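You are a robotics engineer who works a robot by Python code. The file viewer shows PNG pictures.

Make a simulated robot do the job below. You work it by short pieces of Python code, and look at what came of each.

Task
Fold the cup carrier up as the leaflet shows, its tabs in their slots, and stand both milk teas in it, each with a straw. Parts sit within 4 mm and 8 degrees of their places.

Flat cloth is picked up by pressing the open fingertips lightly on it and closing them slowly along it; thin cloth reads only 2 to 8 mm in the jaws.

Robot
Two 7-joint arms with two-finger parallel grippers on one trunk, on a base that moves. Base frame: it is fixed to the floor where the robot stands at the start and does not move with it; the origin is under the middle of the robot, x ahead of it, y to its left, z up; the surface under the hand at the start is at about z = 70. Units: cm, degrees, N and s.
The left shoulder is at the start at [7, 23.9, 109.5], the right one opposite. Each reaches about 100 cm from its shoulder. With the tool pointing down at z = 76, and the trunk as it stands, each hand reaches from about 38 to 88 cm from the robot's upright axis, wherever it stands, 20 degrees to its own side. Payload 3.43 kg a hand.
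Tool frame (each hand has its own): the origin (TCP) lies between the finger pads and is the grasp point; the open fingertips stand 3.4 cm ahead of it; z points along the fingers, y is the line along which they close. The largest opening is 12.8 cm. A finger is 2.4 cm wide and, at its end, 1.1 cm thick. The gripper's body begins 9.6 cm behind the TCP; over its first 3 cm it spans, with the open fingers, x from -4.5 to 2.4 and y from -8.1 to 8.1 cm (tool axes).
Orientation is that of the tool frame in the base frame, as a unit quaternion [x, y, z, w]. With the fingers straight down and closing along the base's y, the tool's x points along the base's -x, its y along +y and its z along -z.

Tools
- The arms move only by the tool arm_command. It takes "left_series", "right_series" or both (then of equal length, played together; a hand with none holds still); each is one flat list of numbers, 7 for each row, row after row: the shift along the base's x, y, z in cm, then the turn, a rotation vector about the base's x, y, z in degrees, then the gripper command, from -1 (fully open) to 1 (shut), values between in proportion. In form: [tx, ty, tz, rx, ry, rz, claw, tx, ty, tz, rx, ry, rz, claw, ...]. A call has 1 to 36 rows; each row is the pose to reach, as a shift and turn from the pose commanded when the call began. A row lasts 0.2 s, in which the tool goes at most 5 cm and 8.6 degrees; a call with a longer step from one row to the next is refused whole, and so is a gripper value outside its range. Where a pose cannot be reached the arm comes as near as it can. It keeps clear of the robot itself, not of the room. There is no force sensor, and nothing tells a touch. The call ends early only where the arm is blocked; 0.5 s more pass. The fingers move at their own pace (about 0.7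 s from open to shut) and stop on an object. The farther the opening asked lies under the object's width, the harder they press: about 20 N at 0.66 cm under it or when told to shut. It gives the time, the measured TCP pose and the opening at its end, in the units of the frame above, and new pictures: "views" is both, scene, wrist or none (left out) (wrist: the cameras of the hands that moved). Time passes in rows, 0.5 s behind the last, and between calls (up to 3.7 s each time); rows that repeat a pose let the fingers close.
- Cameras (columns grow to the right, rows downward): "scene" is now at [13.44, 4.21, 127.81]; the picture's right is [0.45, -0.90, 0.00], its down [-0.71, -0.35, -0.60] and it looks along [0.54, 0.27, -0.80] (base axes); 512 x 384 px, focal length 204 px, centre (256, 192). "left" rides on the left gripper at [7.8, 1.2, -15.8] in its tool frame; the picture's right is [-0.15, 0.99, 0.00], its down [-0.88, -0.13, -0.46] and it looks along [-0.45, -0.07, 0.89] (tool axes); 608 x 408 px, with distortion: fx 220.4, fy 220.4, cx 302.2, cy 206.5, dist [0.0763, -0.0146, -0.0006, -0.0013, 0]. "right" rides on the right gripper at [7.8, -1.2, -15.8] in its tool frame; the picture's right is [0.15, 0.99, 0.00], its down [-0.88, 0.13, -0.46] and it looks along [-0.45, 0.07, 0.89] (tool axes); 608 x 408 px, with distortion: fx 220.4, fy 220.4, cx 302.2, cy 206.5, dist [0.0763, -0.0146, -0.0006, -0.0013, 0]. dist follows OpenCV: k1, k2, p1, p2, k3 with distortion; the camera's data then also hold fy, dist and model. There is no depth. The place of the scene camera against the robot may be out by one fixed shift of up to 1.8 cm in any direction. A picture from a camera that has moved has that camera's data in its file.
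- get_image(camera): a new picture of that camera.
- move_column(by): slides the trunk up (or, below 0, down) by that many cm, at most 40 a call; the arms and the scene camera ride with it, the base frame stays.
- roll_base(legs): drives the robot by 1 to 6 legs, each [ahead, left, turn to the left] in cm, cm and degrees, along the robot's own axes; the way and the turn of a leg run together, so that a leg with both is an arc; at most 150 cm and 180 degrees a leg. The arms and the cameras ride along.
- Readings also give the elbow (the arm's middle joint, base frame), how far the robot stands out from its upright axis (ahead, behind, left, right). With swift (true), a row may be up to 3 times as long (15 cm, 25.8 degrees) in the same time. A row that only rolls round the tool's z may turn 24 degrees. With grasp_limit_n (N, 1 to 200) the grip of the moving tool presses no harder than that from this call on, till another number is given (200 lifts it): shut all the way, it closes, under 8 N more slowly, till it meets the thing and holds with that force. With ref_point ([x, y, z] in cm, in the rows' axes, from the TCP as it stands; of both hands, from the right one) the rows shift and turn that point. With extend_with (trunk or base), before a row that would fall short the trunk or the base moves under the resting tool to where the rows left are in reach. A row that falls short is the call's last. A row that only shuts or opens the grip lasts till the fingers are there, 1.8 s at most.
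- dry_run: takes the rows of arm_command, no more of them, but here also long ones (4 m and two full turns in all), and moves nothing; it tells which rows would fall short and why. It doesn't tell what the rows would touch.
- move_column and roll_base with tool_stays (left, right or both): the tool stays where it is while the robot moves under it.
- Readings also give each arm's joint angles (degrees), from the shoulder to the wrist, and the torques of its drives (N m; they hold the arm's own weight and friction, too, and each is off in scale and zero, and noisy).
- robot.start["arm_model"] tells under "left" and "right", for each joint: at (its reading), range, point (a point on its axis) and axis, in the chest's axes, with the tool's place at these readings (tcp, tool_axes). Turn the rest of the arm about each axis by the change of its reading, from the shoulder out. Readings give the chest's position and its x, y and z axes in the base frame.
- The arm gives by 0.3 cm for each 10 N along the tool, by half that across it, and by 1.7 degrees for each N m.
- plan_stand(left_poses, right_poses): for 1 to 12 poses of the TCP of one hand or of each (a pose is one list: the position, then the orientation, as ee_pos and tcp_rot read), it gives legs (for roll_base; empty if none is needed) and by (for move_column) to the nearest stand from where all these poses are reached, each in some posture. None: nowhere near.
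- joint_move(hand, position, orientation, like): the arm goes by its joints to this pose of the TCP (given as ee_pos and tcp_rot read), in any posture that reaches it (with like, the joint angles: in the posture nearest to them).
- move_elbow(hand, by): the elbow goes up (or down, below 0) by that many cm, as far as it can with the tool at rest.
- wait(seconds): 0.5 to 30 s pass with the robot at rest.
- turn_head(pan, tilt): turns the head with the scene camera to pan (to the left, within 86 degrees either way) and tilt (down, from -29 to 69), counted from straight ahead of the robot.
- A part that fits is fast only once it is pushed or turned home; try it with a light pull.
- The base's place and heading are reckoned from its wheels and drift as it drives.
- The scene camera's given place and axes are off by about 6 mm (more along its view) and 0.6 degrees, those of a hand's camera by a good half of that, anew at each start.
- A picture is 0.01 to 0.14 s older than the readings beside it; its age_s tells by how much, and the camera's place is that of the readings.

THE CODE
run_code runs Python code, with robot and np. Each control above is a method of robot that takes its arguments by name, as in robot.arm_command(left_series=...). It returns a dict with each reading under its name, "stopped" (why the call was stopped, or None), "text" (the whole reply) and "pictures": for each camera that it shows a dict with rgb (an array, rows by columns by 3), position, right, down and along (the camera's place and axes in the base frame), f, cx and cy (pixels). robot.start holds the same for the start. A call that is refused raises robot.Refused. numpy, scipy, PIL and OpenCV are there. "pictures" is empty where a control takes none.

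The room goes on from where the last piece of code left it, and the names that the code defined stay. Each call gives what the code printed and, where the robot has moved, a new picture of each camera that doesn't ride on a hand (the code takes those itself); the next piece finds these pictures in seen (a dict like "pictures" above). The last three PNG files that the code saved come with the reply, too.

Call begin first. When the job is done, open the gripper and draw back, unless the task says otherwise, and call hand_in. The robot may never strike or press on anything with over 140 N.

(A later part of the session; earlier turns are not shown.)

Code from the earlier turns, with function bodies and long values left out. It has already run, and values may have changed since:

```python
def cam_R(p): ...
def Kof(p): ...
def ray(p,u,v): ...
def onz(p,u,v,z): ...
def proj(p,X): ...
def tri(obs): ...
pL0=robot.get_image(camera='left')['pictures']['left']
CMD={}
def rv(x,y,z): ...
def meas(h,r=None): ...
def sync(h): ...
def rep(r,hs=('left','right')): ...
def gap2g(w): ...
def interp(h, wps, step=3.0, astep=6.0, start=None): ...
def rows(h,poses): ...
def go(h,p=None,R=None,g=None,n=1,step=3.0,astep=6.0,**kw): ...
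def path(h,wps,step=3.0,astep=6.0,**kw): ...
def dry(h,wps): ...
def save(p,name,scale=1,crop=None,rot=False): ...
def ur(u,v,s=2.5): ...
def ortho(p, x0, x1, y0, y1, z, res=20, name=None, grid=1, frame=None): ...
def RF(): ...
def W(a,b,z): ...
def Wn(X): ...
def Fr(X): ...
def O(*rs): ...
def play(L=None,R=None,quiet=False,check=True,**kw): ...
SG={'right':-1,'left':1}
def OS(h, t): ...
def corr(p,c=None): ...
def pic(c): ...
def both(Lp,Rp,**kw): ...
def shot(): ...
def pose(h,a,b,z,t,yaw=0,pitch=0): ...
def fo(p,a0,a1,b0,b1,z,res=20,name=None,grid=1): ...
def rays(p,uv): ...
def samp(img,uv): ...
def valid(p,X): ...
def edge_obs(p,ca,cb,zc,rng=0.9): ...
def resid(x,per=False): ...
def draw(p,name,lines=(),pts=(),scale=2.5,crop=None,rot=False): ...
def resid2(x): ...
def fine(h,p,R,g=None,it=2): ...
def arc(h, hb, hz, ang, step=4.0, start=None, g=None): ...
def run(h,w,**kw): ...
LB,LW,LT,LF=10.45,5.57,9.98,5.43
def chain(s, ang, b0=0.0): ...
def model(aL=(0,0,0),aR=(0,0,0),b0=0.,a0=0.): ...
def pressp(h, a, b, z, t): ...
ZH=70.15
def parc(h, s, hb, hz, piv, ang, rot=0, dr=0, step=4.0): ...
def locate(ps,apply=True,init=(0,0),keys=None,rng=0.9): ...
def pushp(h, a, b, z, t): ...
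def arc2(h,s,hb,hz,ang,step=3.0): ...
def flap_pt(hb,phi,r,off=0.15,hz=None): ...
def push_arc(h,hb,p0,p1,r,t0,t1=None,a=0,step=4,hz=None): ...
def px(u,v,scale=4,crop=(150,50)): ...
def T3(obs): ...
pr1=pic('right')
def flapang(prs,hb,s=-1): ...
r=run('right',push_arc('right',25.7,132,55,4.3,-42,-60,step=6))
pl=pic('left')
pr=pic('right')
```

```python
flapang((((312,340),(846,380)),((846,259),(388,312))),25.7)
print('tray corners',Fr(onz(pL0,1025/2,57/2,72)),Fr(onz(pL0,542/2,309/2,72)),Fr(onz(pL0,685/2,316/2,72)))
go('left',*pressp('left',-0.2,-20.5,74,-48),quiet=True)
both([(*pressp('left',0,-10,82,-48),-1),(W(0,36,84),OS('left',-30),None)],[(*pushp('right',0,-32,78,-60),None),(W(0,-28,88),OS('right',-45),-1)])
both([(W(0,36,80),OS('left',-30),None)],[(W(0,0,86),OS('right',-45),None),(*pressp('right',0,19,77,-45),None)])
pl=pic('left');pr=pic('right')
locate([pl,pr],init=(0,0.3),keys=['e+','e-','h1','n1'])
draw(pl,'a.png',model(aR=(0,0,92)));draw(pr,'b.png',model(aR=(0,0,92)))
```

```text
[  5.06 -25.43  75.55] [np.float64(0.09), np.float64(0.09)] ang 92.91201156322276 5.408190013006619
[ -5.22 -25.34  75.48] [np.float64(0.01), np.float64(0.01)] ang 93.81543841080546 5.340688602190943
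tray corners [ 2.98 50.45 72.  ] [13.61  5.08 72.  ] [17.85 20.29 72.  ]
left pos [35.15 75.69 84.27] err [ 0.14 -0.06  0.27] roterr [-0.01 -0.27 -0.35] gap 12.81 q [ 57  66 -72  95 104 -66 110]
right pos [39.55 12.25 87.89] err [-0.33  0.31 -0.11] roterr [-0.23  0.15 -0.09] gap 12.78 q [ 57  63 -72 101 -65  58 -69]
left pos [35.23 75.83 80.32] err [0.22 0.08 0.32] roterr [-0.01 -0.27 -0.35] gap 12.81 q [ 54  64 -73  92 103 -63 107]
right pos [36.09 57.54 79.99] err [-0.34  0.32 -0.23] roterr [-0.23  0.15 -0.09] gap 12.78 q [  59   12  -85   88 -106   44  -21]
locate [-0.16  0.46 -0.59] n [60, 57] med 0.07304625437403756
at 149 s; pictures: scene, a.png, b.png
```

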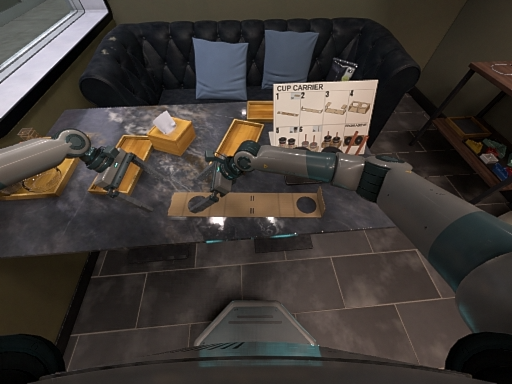

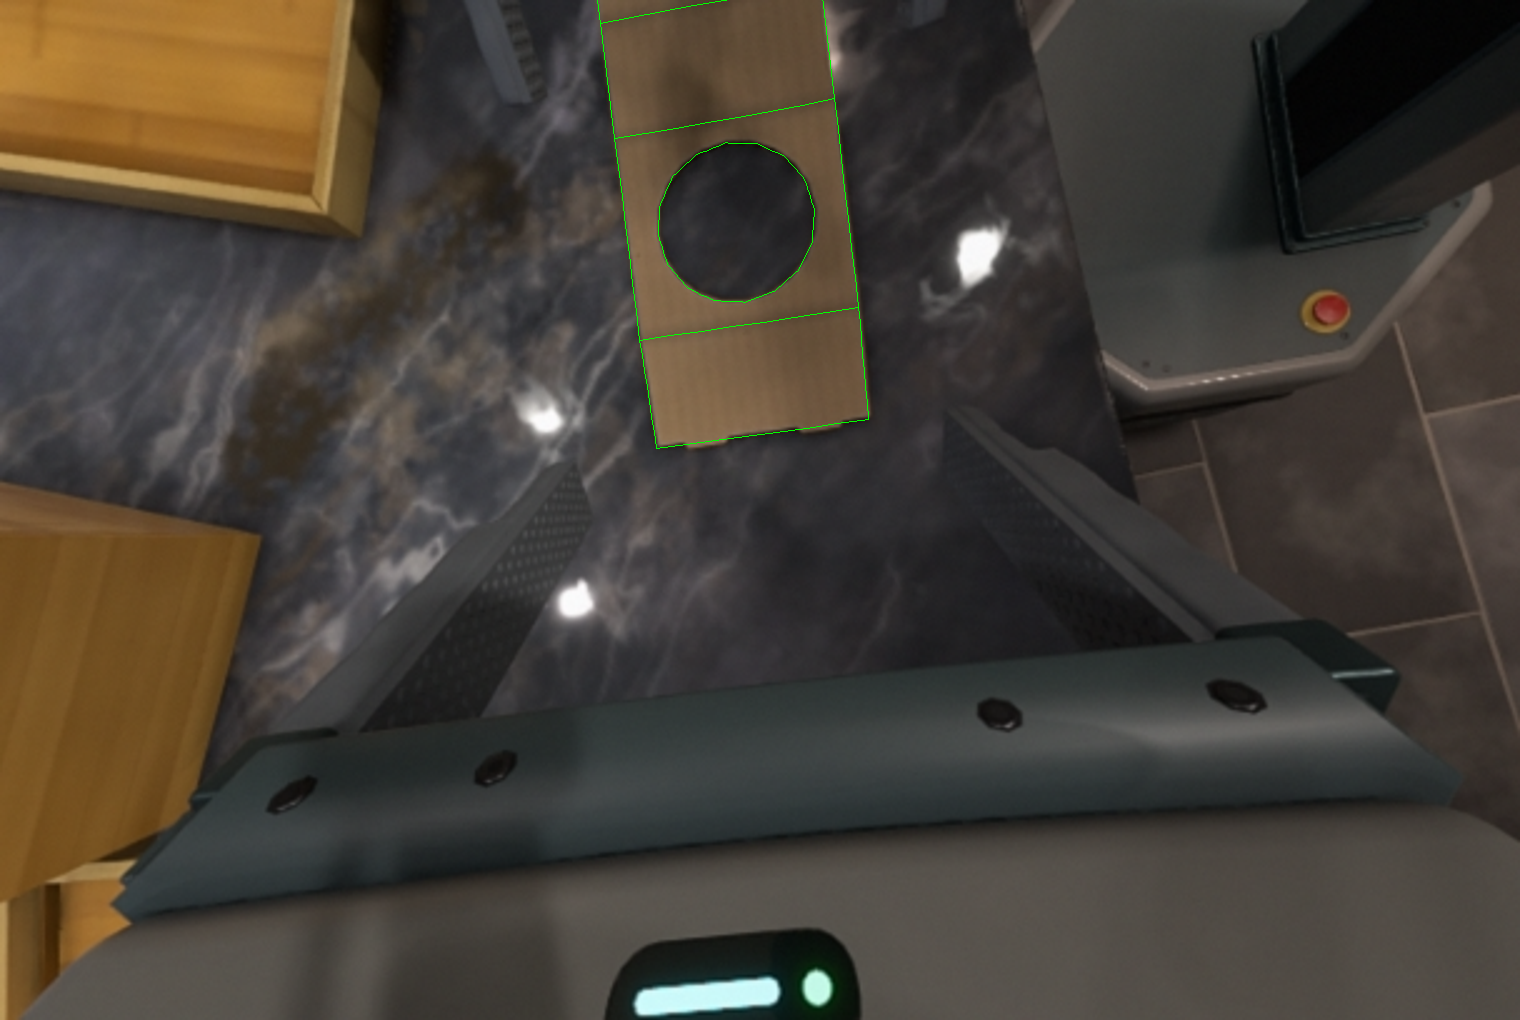

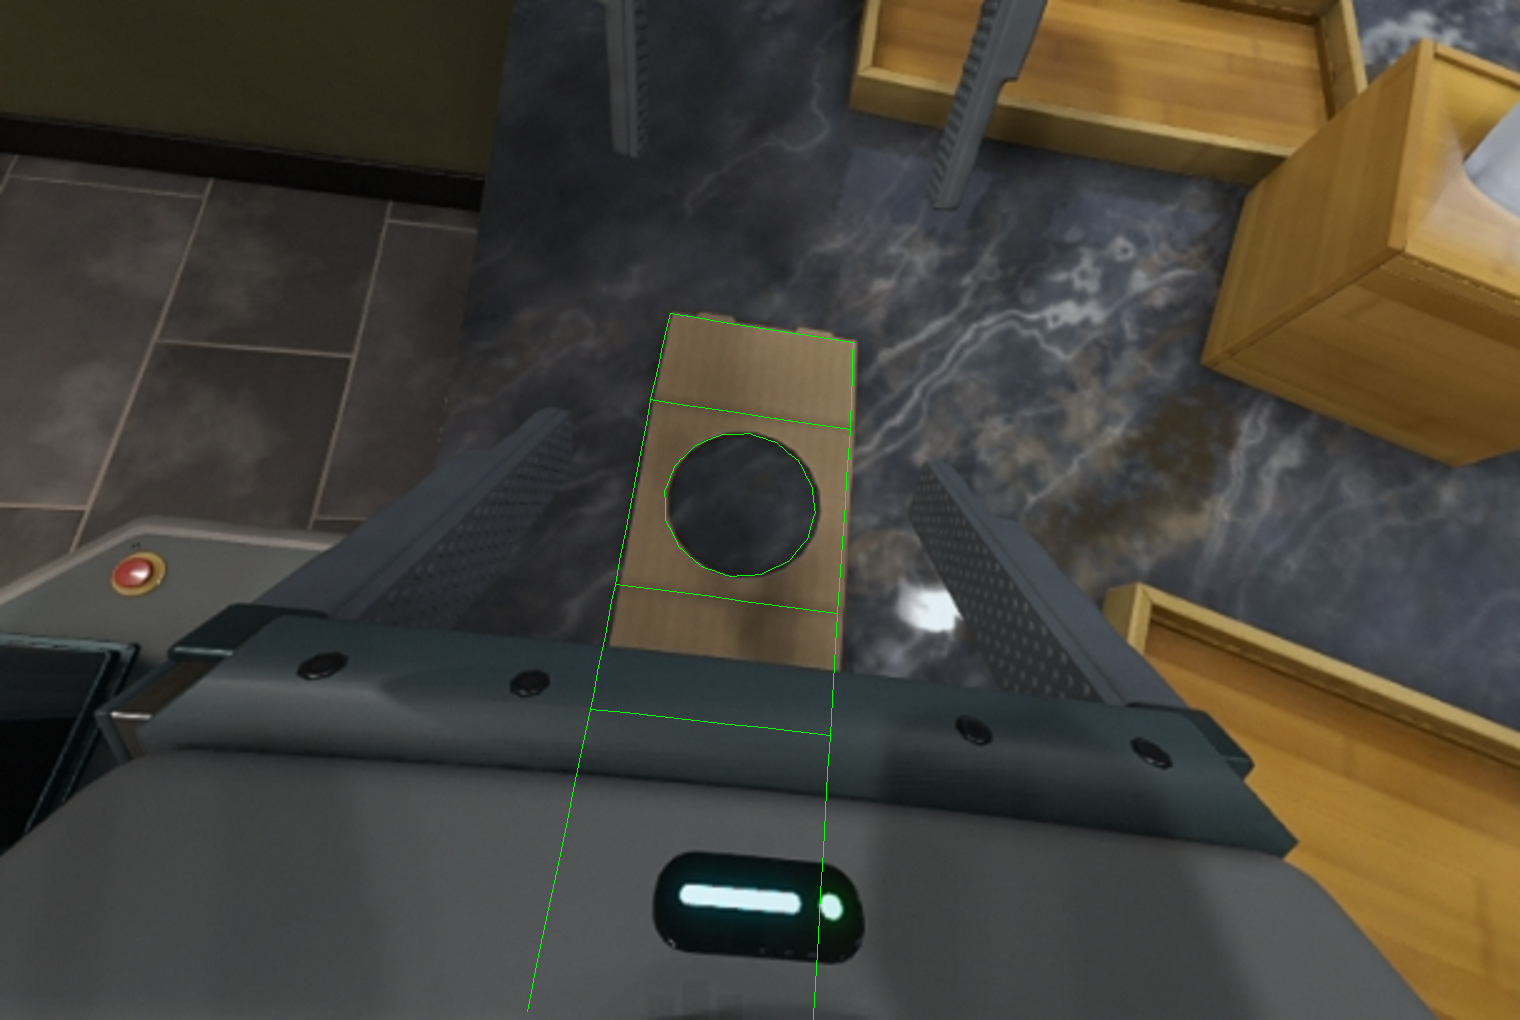

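```python
both([(*pushp('left',0,34,76,-55),gap2g(4.4)),(*pushp('left',0,33,72.7,-55),None)],[(W(0,20,80),OS('right',0),-1),(W(0,20,75),None,None)])
fine('right',W(0,20,74.2),OS('right',0),it=1)
sync('right')
for z in (73.7,73.42):
    r=go('right',W(0,20,z),OS('right',0),n=2); print(r['right_joint torques'])
go('right',g=gap2g(11.4),n=3)
go('right',g=gap2g(10.0),n=6,grasp_limit_n=12)
r=run('right',arc2('right',1,8,ZH,13,1.5))
sync('left')
pl=pic('left');pr=pic('right')
draw(pl,'a.png',model(aL=(16,-3,0),aR=(0,0,92)))
```

```text
left pos [35.26 76.64 73.83] err [ 0.1  -0.03  0.12] roterr [-0.01 -0.23 -0.18] gap 4.42 q [ 41  56 -65  66 132 -70  71]
right pos [36.17 60.32 74.9 ] err [-0.07  0.06 -0.1 ] roterr [-0.08 -0.08  0.03] gap 12.78 q [  70  -15 -100   59 -105   76  -11]
right pos [36.31 60.46 74.02] err [ 0.07  0.2  -0.18] roterr [-0.08 -0.08  0.03] gap 12.78 q [  69  -16 -101   58 -105   75  -12]
right pos [36.1  60.28 73.8 ] err [-0.14  0.02  0.1 ] roterr [-0.08 -0.08  0.03] gap 12.78 q [  69  -15 -101   58 -105   75  -12]
[27.98, -4.07, 9.27, 1.58, 0.09, -0.2, -0.12]
right pos [36.28 60.23 73.36] err [ 0.04 -0.03 -0.06] roterr [-0.08 -0.08  0.03] gap 12.78 q [  69  -15 -101   57 -105   75  -12]
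[29.09, -4.25, 9.72, 0.55, 0.06, -0.04, -0.3]
right pos [36.29 60.24 73.39] err [ 0.05 -0.02 -0.03] roterr [-0.24 -0.09 -0.54] gap 11.39 q [  69  -16 -101   57 -105   75  -12]
right pos [36.31 60.2  73.38] err [ 0.07 -0.06 -0.04] roterr [0.16 0.17 0.03] gap 10.72 q [  69  -15 -101   57 -105   75  -13]
right pos [36.17 59.27 76.15] err [-0.14  0.05  0.11] roterr [ 0.06  0.31 -0.07] gap 10.72 q [  69   -5  -97   73 -106   66   -9]
at 160 s; pictures: scene, a.png
```

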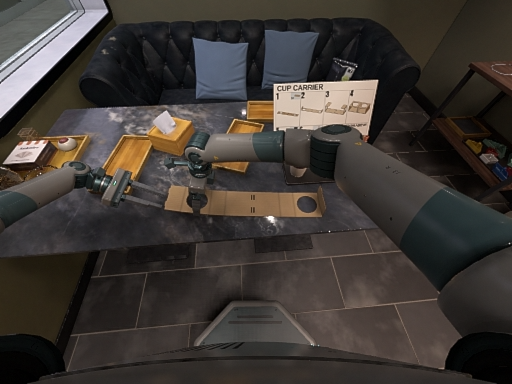

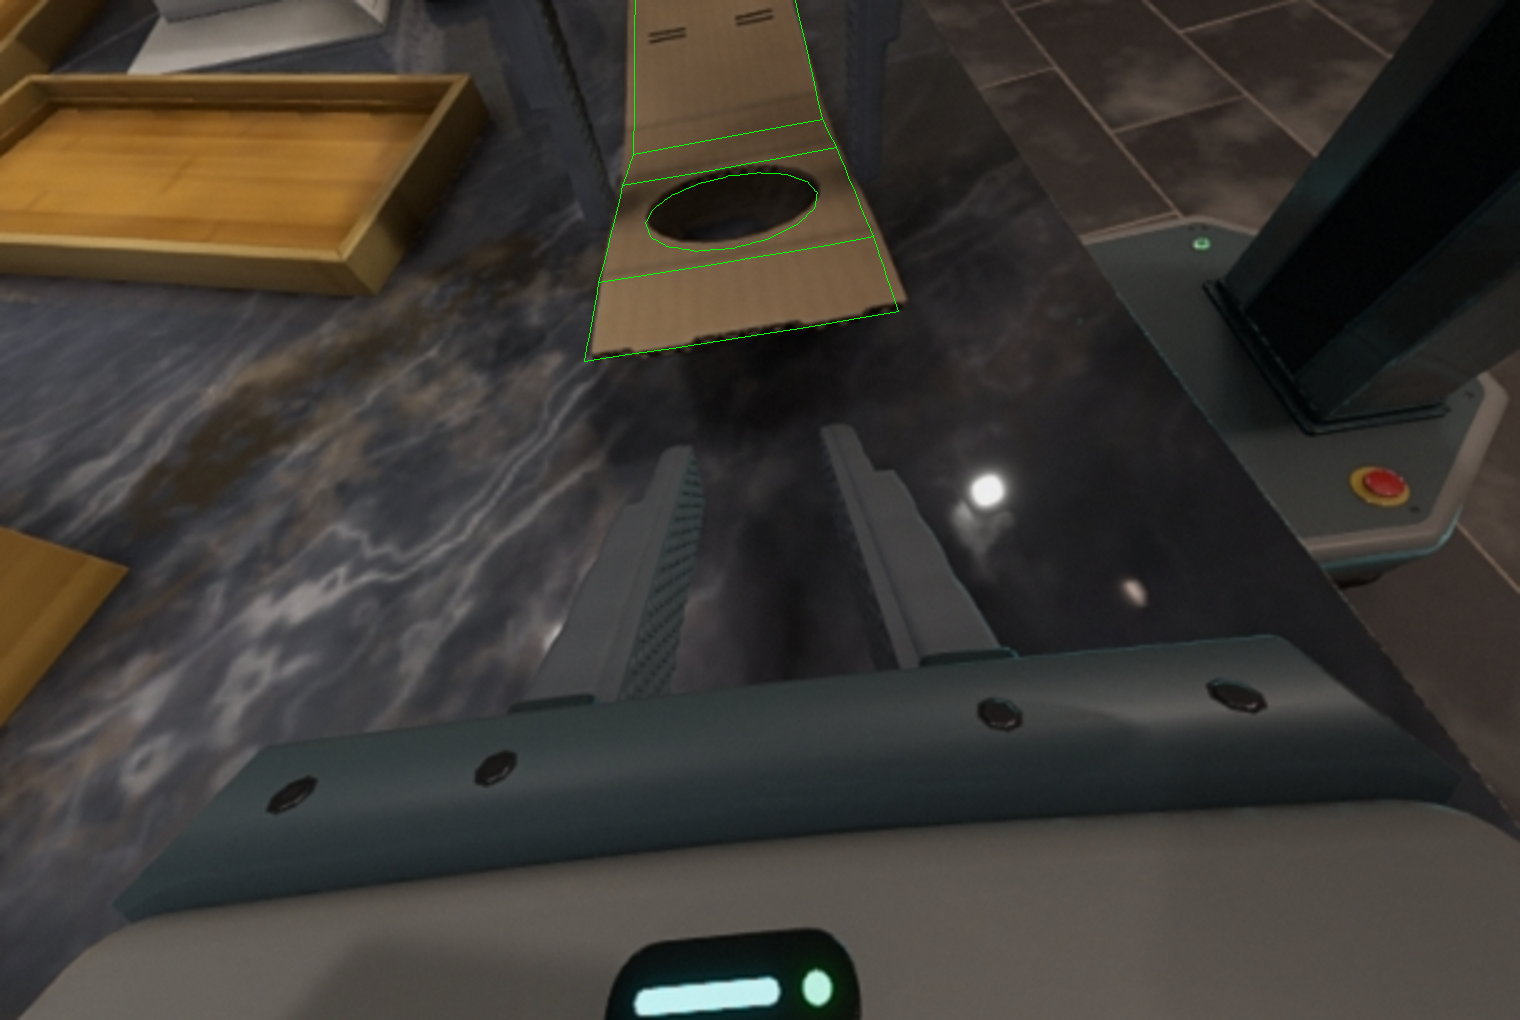

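```python
go('left',*pushp('left',-0.1,29.0,72.7,-57),step=1.5)
r=run('right',arc2('right',1,8,ZH,-3,1.5))
go('right',g=-1,n=3)
p,R=pressp('right',0,21.3,76,-48)
path('right',[(CMD['right']['p']+[0,0,3],None,None),(p,R,None),(None,None,gap2g(8.2),3)])
fine('right',*pressp('right',-0.1,21.3,74,-48),it=1)
for z in (72,70.6,69.6):
    r=go('right',*pressp('right',-0.1,21.3,z,-48),step=0.4,n=2); print(r['left_joint torques'],r['right_joint torques'])
pl=pic('left');pr=pic('right')
locate([pl,pr],init=(0,-0.2),keys=['e+','e-','h1'])
draw(pl,'a.png',model(aL=(0,0,42)),scale=4,crop=(150,50,460,260));draw(pr,'b.png',model(aL=(0,0,42)),scale=4,crop=(150,50,460,260))
```

```text
left pos [35.09 72.67 73.71] err [-0.23 -0.03  0.12] roterr [ 0.36 -0.05 -0.33] gap 4.42 q [ 40  55 -64  70 132 -67  74]
right pos [36.32 59.54 75.49] err [0.03 0.03 0.04] roterr [ 0.07  0.01 -0.2 ] gap 10.72 q [  69   -7  -98   70 -106   68  -10]
right pos [36.33 59.51 75.53] err [0.04 0.   0.08] roterr [-0.1   0.16 -0.02] gap 12.82 q [  69   -7  -98   70 -106   68  -10]
right pos [36.32 59.75 79.23] err [ 0.05 -0.05  0.1 ] roterr [-0.1   0.24  0.06] gap 8.17 q [  58   10  -86   85 -104   40  -23]
right pos [36.14 59.91 77.29] err [-0.03  0.11  0.16] roterr [ 0.19  0.23 -0.48] gap 8.17 q [  56   10  -86   83 -104   38  -25]
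right pos [36.24 59.72 75.28] err [ 0.07 -0.08  0.15] roterr [ 0.33  0.31 -0.27] gap 8.17 q [  55    9  -86   80 -103   37  -28]
[18.76, 13.64, 7.24, 2.83, 1.02, -0.41, 0.05] [26.99, -1.26, 11.08, 4.66, 0.29, -0.7, -0.27]
right pos [36.15 59.78 73.93] err [-0.02 -0.02  0.2 ] roterr [ 0.45  0.06 -0.3 ] gap 8.17 q [  54    9  -86   78 -102   36  -31]
[19.98, 13.75, 8.12, 3.13, 1.46, -0.45, 0.01] [23.25, -1.63, 6.78, 3.5, 0.1, 0.52, -0.32]
right pos [36.27 59.88 73.37] err [0.1  0.08 0.64] roterr [ 0.89  0.   -0.33] gap 8.17 q [  53    8  -86   77 -101   35  -33]
[18.93, 12.34, 8.04, 3.71, 1.51, -0.58, -0.01] [19.31, -0.31, 3.86, -0.67, -0.26, 1.37, -0.26]
locate [ 0.36 -0.36  0.98] n [77, 35] med 0.03687907098531218
at 172 s; pictures: scene, a.png, b.png
```

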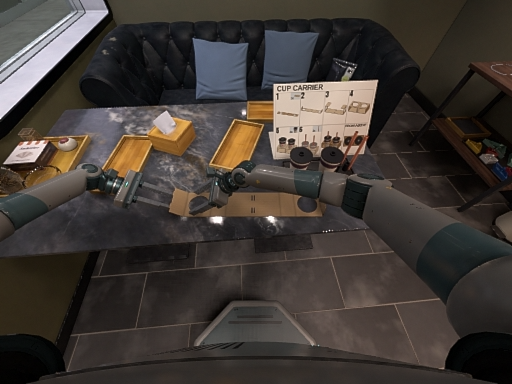

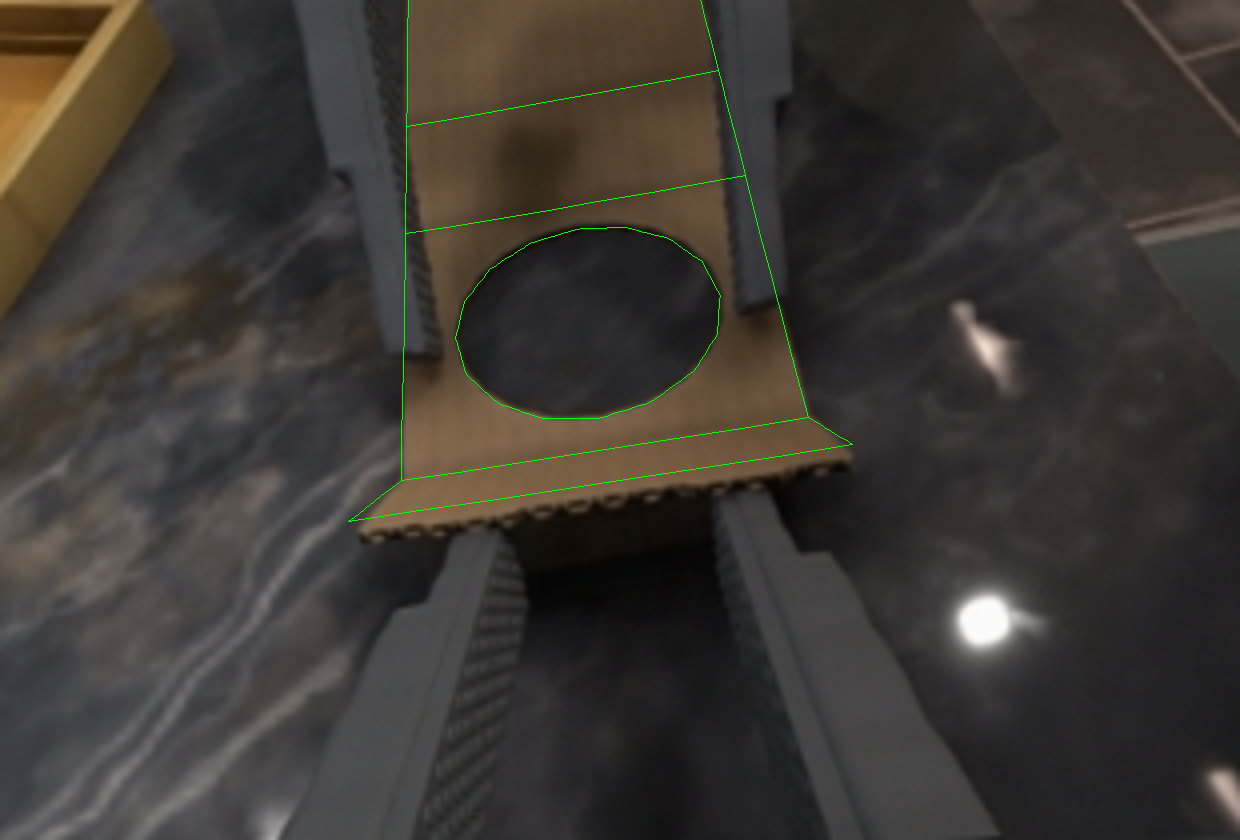

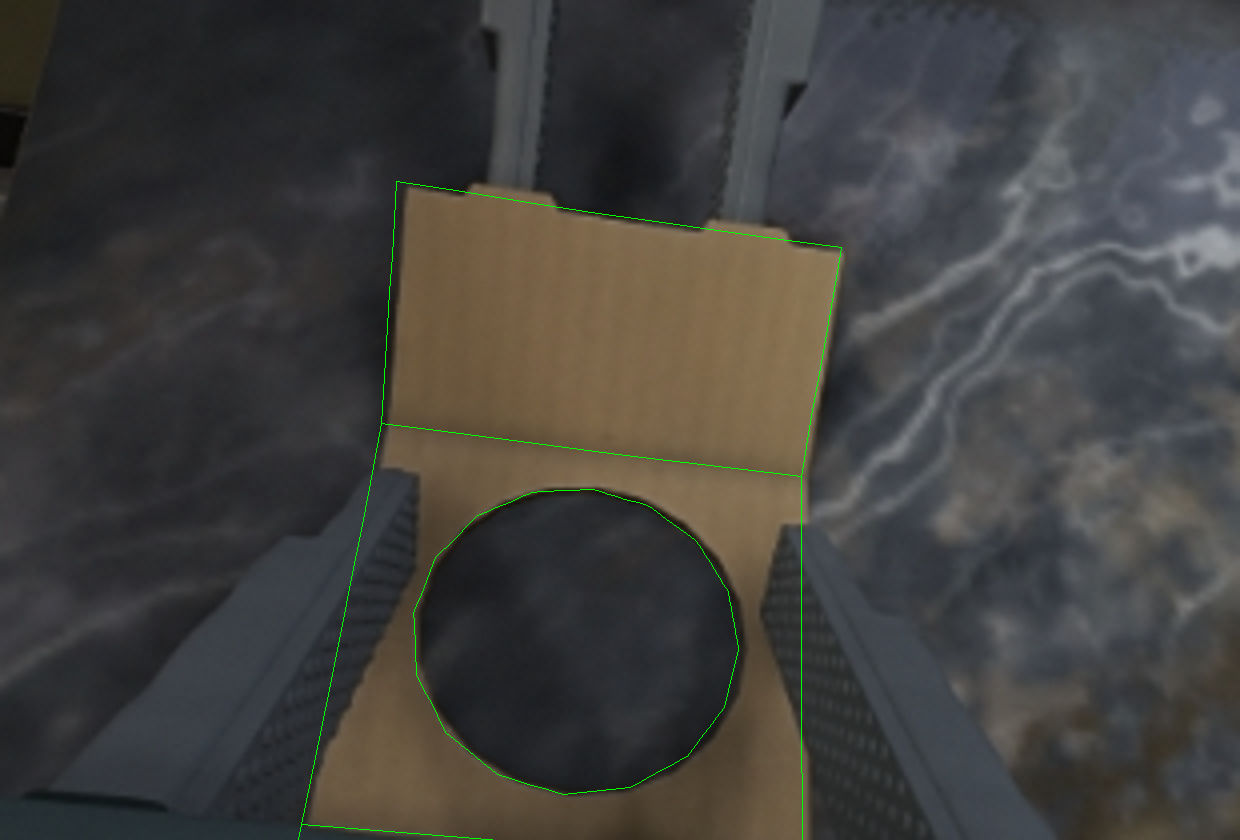

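```python
sync('left')
r=run('left',push_arc('left',26.0,42,128,4.3,-57,-42)); print(r['left_joint torques'],r['right_joint torques'])
pl1=pic('left');draw(pl1,'a.png',model(aL=(0,0,128)),scale=4,crop=(150,50,460,260))
r=run('left',push_arc('left',26.0,128,55,4.3,-42,-57,step=6))
pl=pic('left');pr=pic('right')
draw(pl,'b.png',model(aL=(0,0,90)),scale=4,crop=(150,50,460,260));draw(pr,'c.png',model(aL=(0,0,90)),scale=4,crop=(150,50,460,260))
```

```text
left pos [35.61 66.35 75.4 ] err [-0.13 -0.12  0.01] roterr [-0.23  0.06 -0.27] gap 4.38 q [ 49  57 -74  89 112 -53 101]
[18.41, 8.99, 7.36, 2.58, 0.39, 0.4, 0.07] [19.58, -0.7, 2.73, -0.68, -0.23, 1.4, -0.36]
left pos [35.28 71.82 74.51] err [-0.   -0.1   0.04] roterr [-0.23 -0.04 -0.22] gap 4.38 q [ 40  55 -64  72 132 -65  76]
at 180 s; pictures: scene, a.png, b.png, c.png
```

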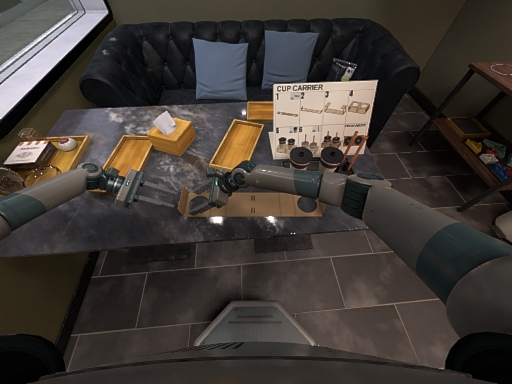

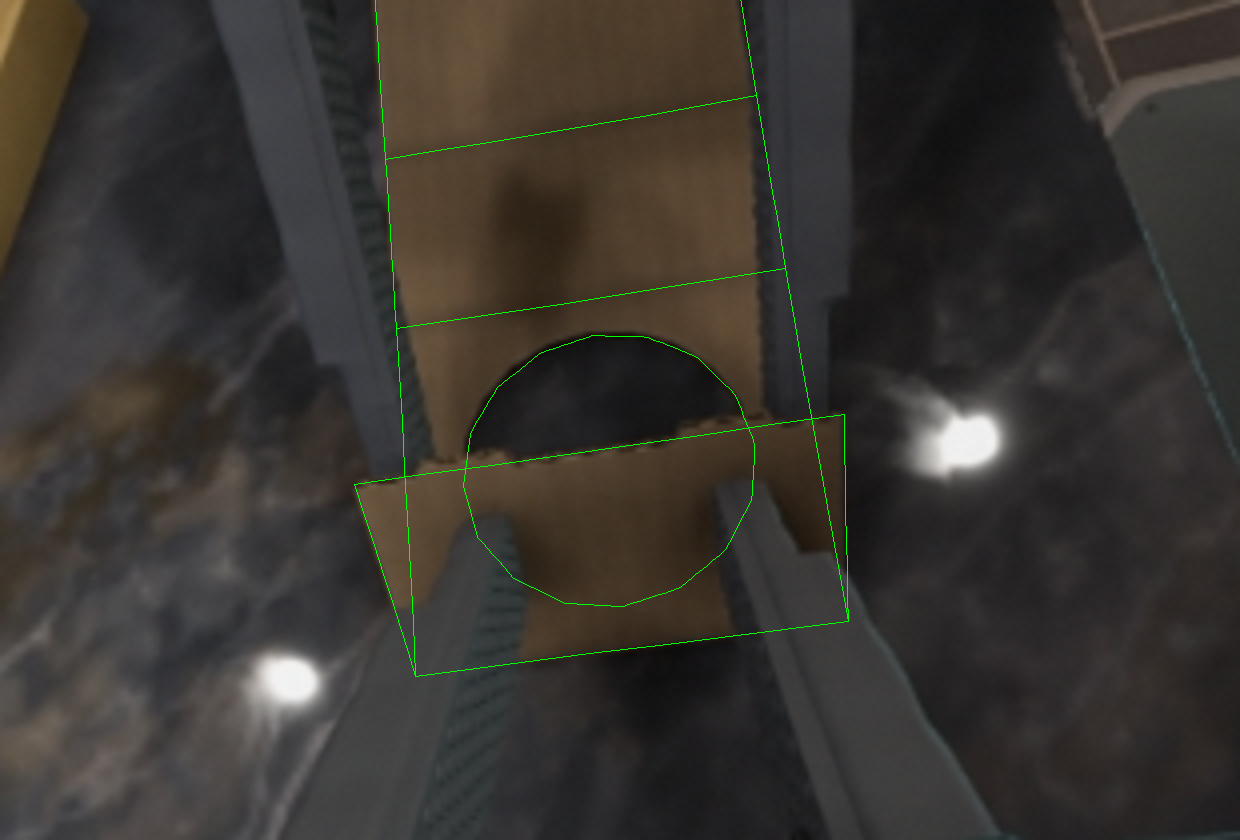

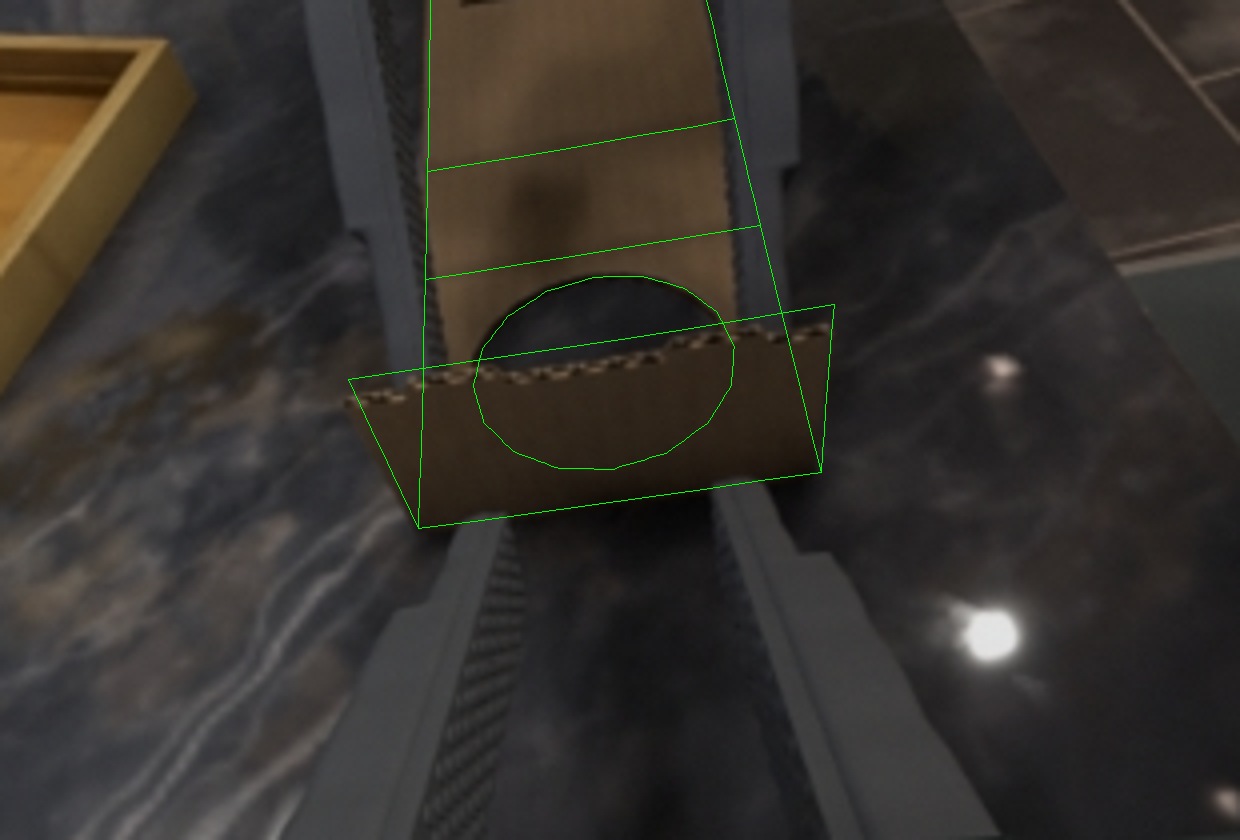

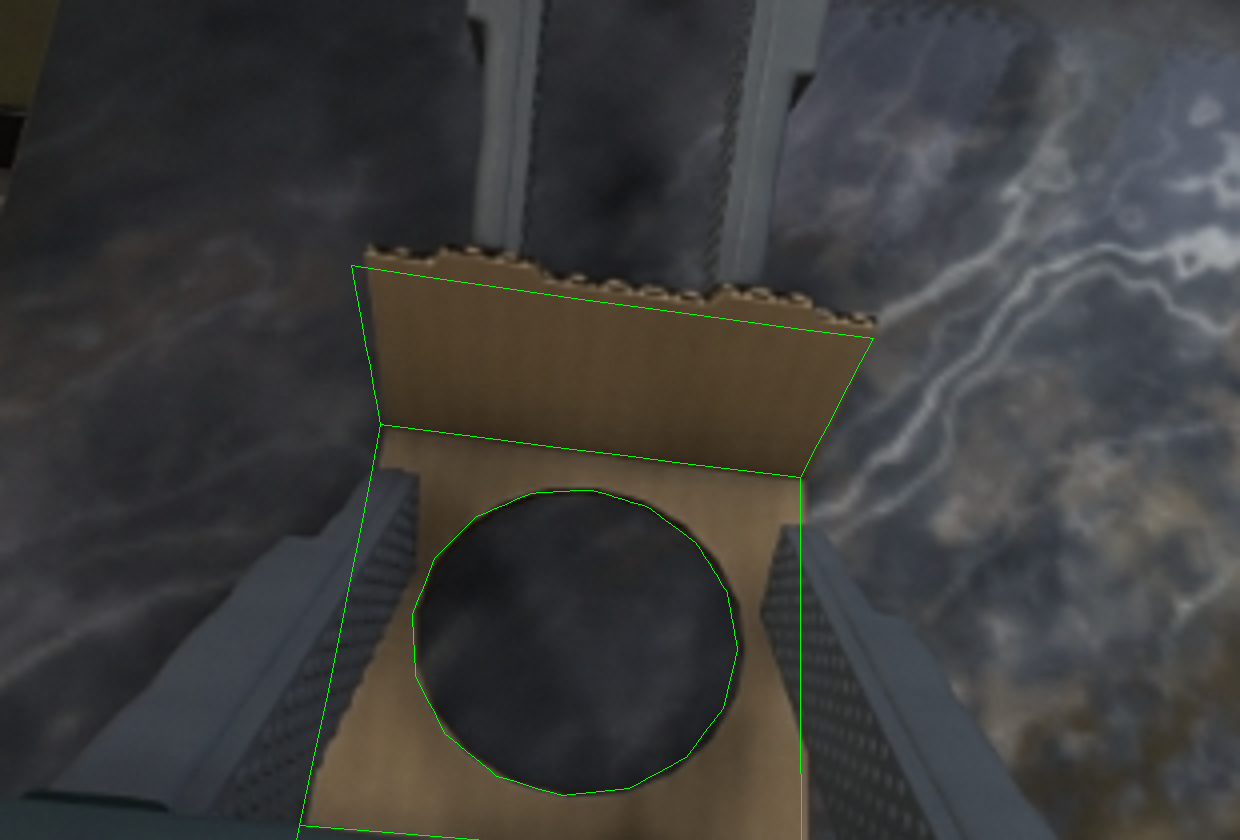

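```python
flapang((((346,403),(878,322)),((828,331),(367,252))),26.0,1)
r=run('left',push_arc('left',26.0,60,134,4.3,-57,-40))
r=run('left',push_arc('left',26.0,134,55,4.3,-40,-57,step=6))
pl=pic('left');pr=pic('right')
draw(pl,'b.png',model(aL=(0,0,90)),scale=4,crop=(150,50,460,260));draw(pr,'c.png',model(aL=(0,0,90)),scale=4,crop=(150,50,460,260))
```

```text
[ 5.33 26.52 75.44] [np.float64(0.04), np.float64(0.04)] ang 84.35893964191276 5.31887215456186
[-5.02 26.52 75.4 ] [np.float64(0.02), np.float64(0.02)] ang 84.33387388299161 5.2797689217634725
left pos [35.81 65.96 75.21] err [ 0.04 -0.1  -0.  ] roterr [-0.25 -0.09 -0.24] gap 4.38 q [ 50  56 -76  90 109 -53 104]
left pos [35.23 71.87 74.38] err [-0.05 -0.05 -0.09] roterr [-0.15 -0.11 -0.18] gap 4.38 q [ 40  56 -65  72 133 -65  76]
at 188 s; pictures: scene, b.png, c.png
```

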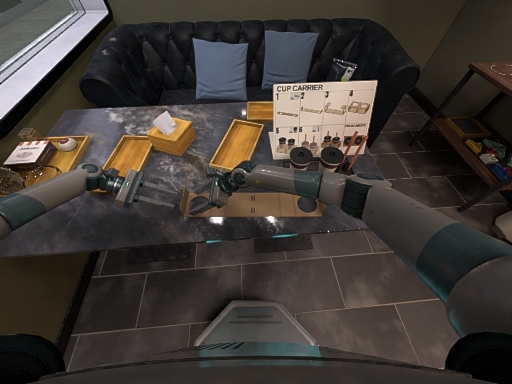

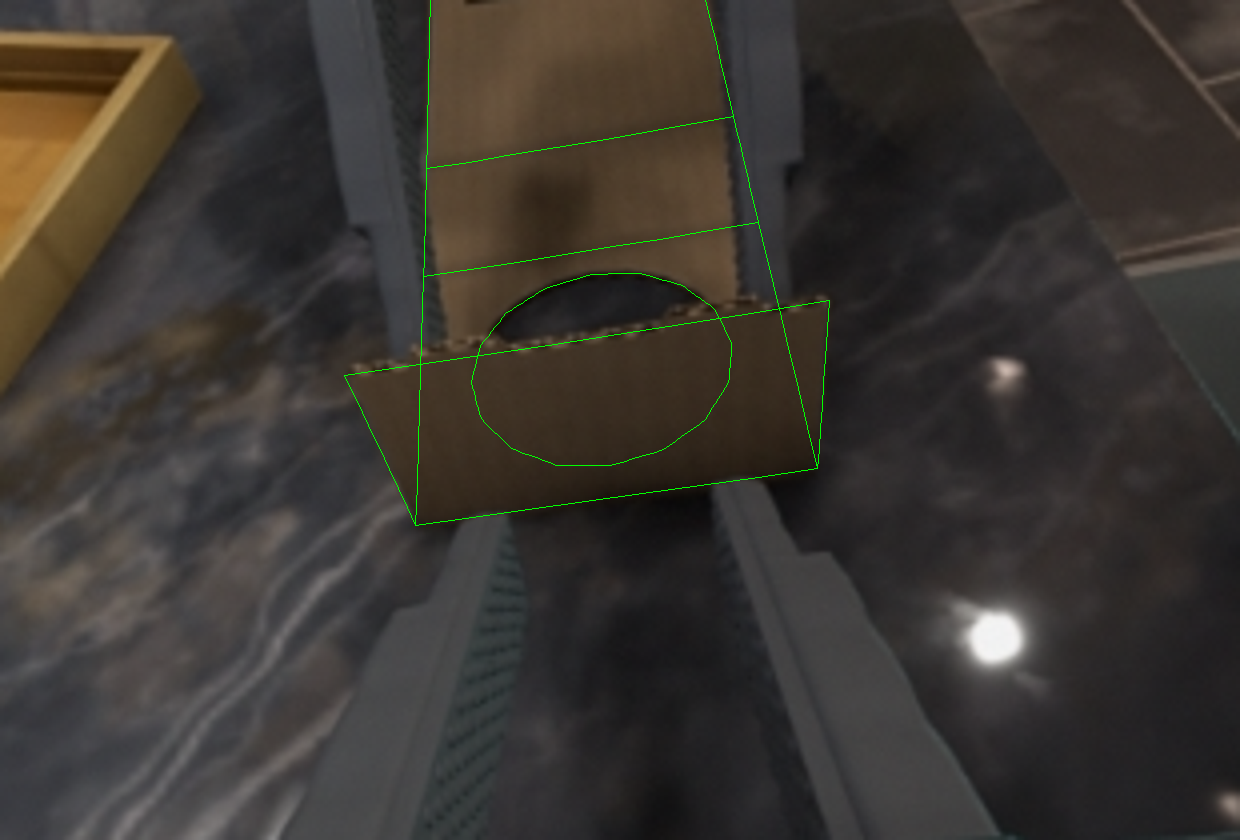

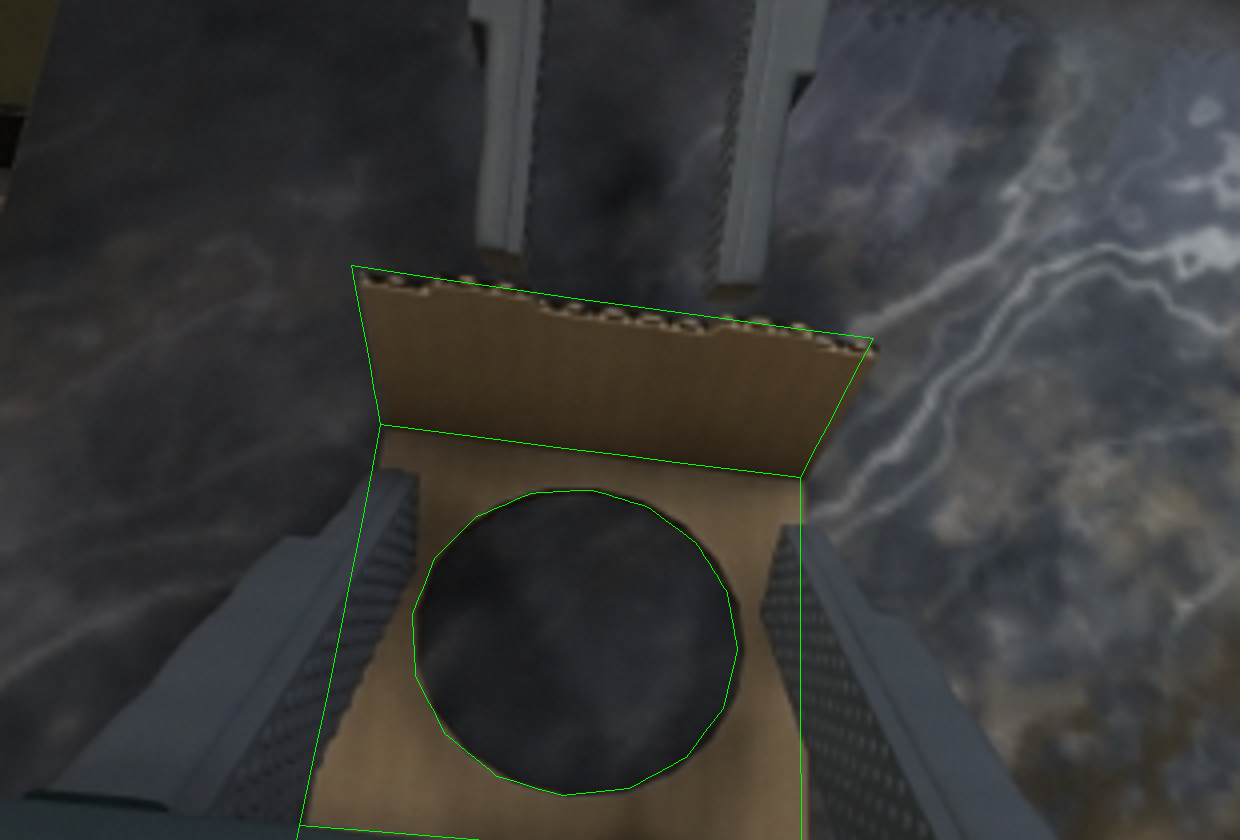

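```python
flapang((((350,369),(878,349)),((826,299),(363,282))),26.0,1)
go('right',*pressp('right',-0.1,20,73,-48),quiet=True)
both([(*pushp('left',0,33,76,-60),-1)],[(W(0,17,78),OS('right',-20),-1),(W(0,18,75),OS('right',0),None)])
fine('right',W(0,18,74.2),OS('right',0),it=1)
pl=pic('left');pr=pic('right')
locate([pl,pr],init=(0,0),keys=['e+','e-','h1'])
sync('right')
go('right',W(0,18,73.42),OS('right',0),n=3)
go('right',g=gap2g(11.4),n=3)
go('right',g=gap2g(10.0),n=6,grasp_limit_n=12)
r=run('right',arc2('right',1,6,ZH,14,1.5))
def model2(s,b2,z2,top,flap=92,a0=0):
    # top panel and flap only, from crease 2 at (|b|=b2,z2)
    P=[np.array([b2,z2])];t=np.radians(top);P.append(P[0]+LT*np.array([np.cos(t),np.sin(t)]));t2=t+np.radians(flap)
    P.append(P[1]+LF*np.array([np.cos(t2),np.sin(t2)]));P=np.array(P);P[:,0]*=s;w=[5.42,5.42,5.22];ls=[]
    for e in (1,-1): ls.append([W(a0+e*w[i],*P[i]) for i in range(3)])
    for i in range(3): ls.append([W(a0+w[i],*P[i]),W(a0-w[i],*P[i])])
    c=(P[0]+P[1])/2;d=(P[1]-P[0])/LT
    ls.append([W(a0+3.88*np.cos(t),*(c+3.88*np.sin(t)*d)) for t in np.linspace(0,2*np.pi,17)]); return ls
b2=6+10.02*np.cos(np.radians(14));z2=ZH+10.02*np.sin(np.radians(14))
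pl=pic('left');pr=pic('right')
draw(pl,'a.png',model2(1,b2,z2,14));draw(pr,'b.png',model2(1,b2,z2,14))
```

```text
[ 5.22 25.75 75.54] [np.float64(0.08), np.float64(0.08)] ang 92.63315134480585 5.391901337338748
[-5.09 25.8  75.43] [np.float64(0.1), np.float64(0.1)] ang 92.17854606125638 5.284168088299323
left pos [34.93 76.2  76.83] err [ 0.02 -0.15  0.13] roterr [-0.24 -0.02 -0.07] gap 12.73 q [ 40  57 -62  67 137 -72  72]
right pos [36.5 58.  74.9] err [ 0.05  0.1  -0.1 ] roterr [ 0.17 -0.16 -0.46] gap 12.81 q [  70  -11 -100   64 -106   76  -11]
right pos [36.49 57.96 74.32] err [0.04 0.06 0.12] roterr [0.07 0.25 0.19] gap 12.81 q [  70  -12 -100   63 -106   76  -12]
locate [ 0.07 -0.08  0.09] n [92, 57] med 0.031011070586962397
right pos [36.65 57.83 73.35] err [ 0.15  0.   -0.07] roterr [-0.08 -0.08 -0.22] gap 12.81 q [  69  -12 -101   62 -106   75  -12]
right pos [36.65 57.82 73.32] err [ 0.15 -0.01 -0.1 ] roterr [-0.17  0.16 -0.22] gap 11.39 q [  69  -12 -101   62 -106   75  -12]
right pos [36.66 57.78 73.31] err [ 0.16 -0.05 -0.11] roterr [ 0.16  0.01 -0.22] gap 10.7 q [  69  -11 -101   62 -106   75  -12]
right pos [36.44 56.72 76.3 ] err [-0.16  0.04  0.07] roterr [-0.19  0.09 -0.34] gap 10.7 q [  69   -1  -96   77 -108   66  -10]
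at 199 s; pictures: scene, a.png, b.png
```

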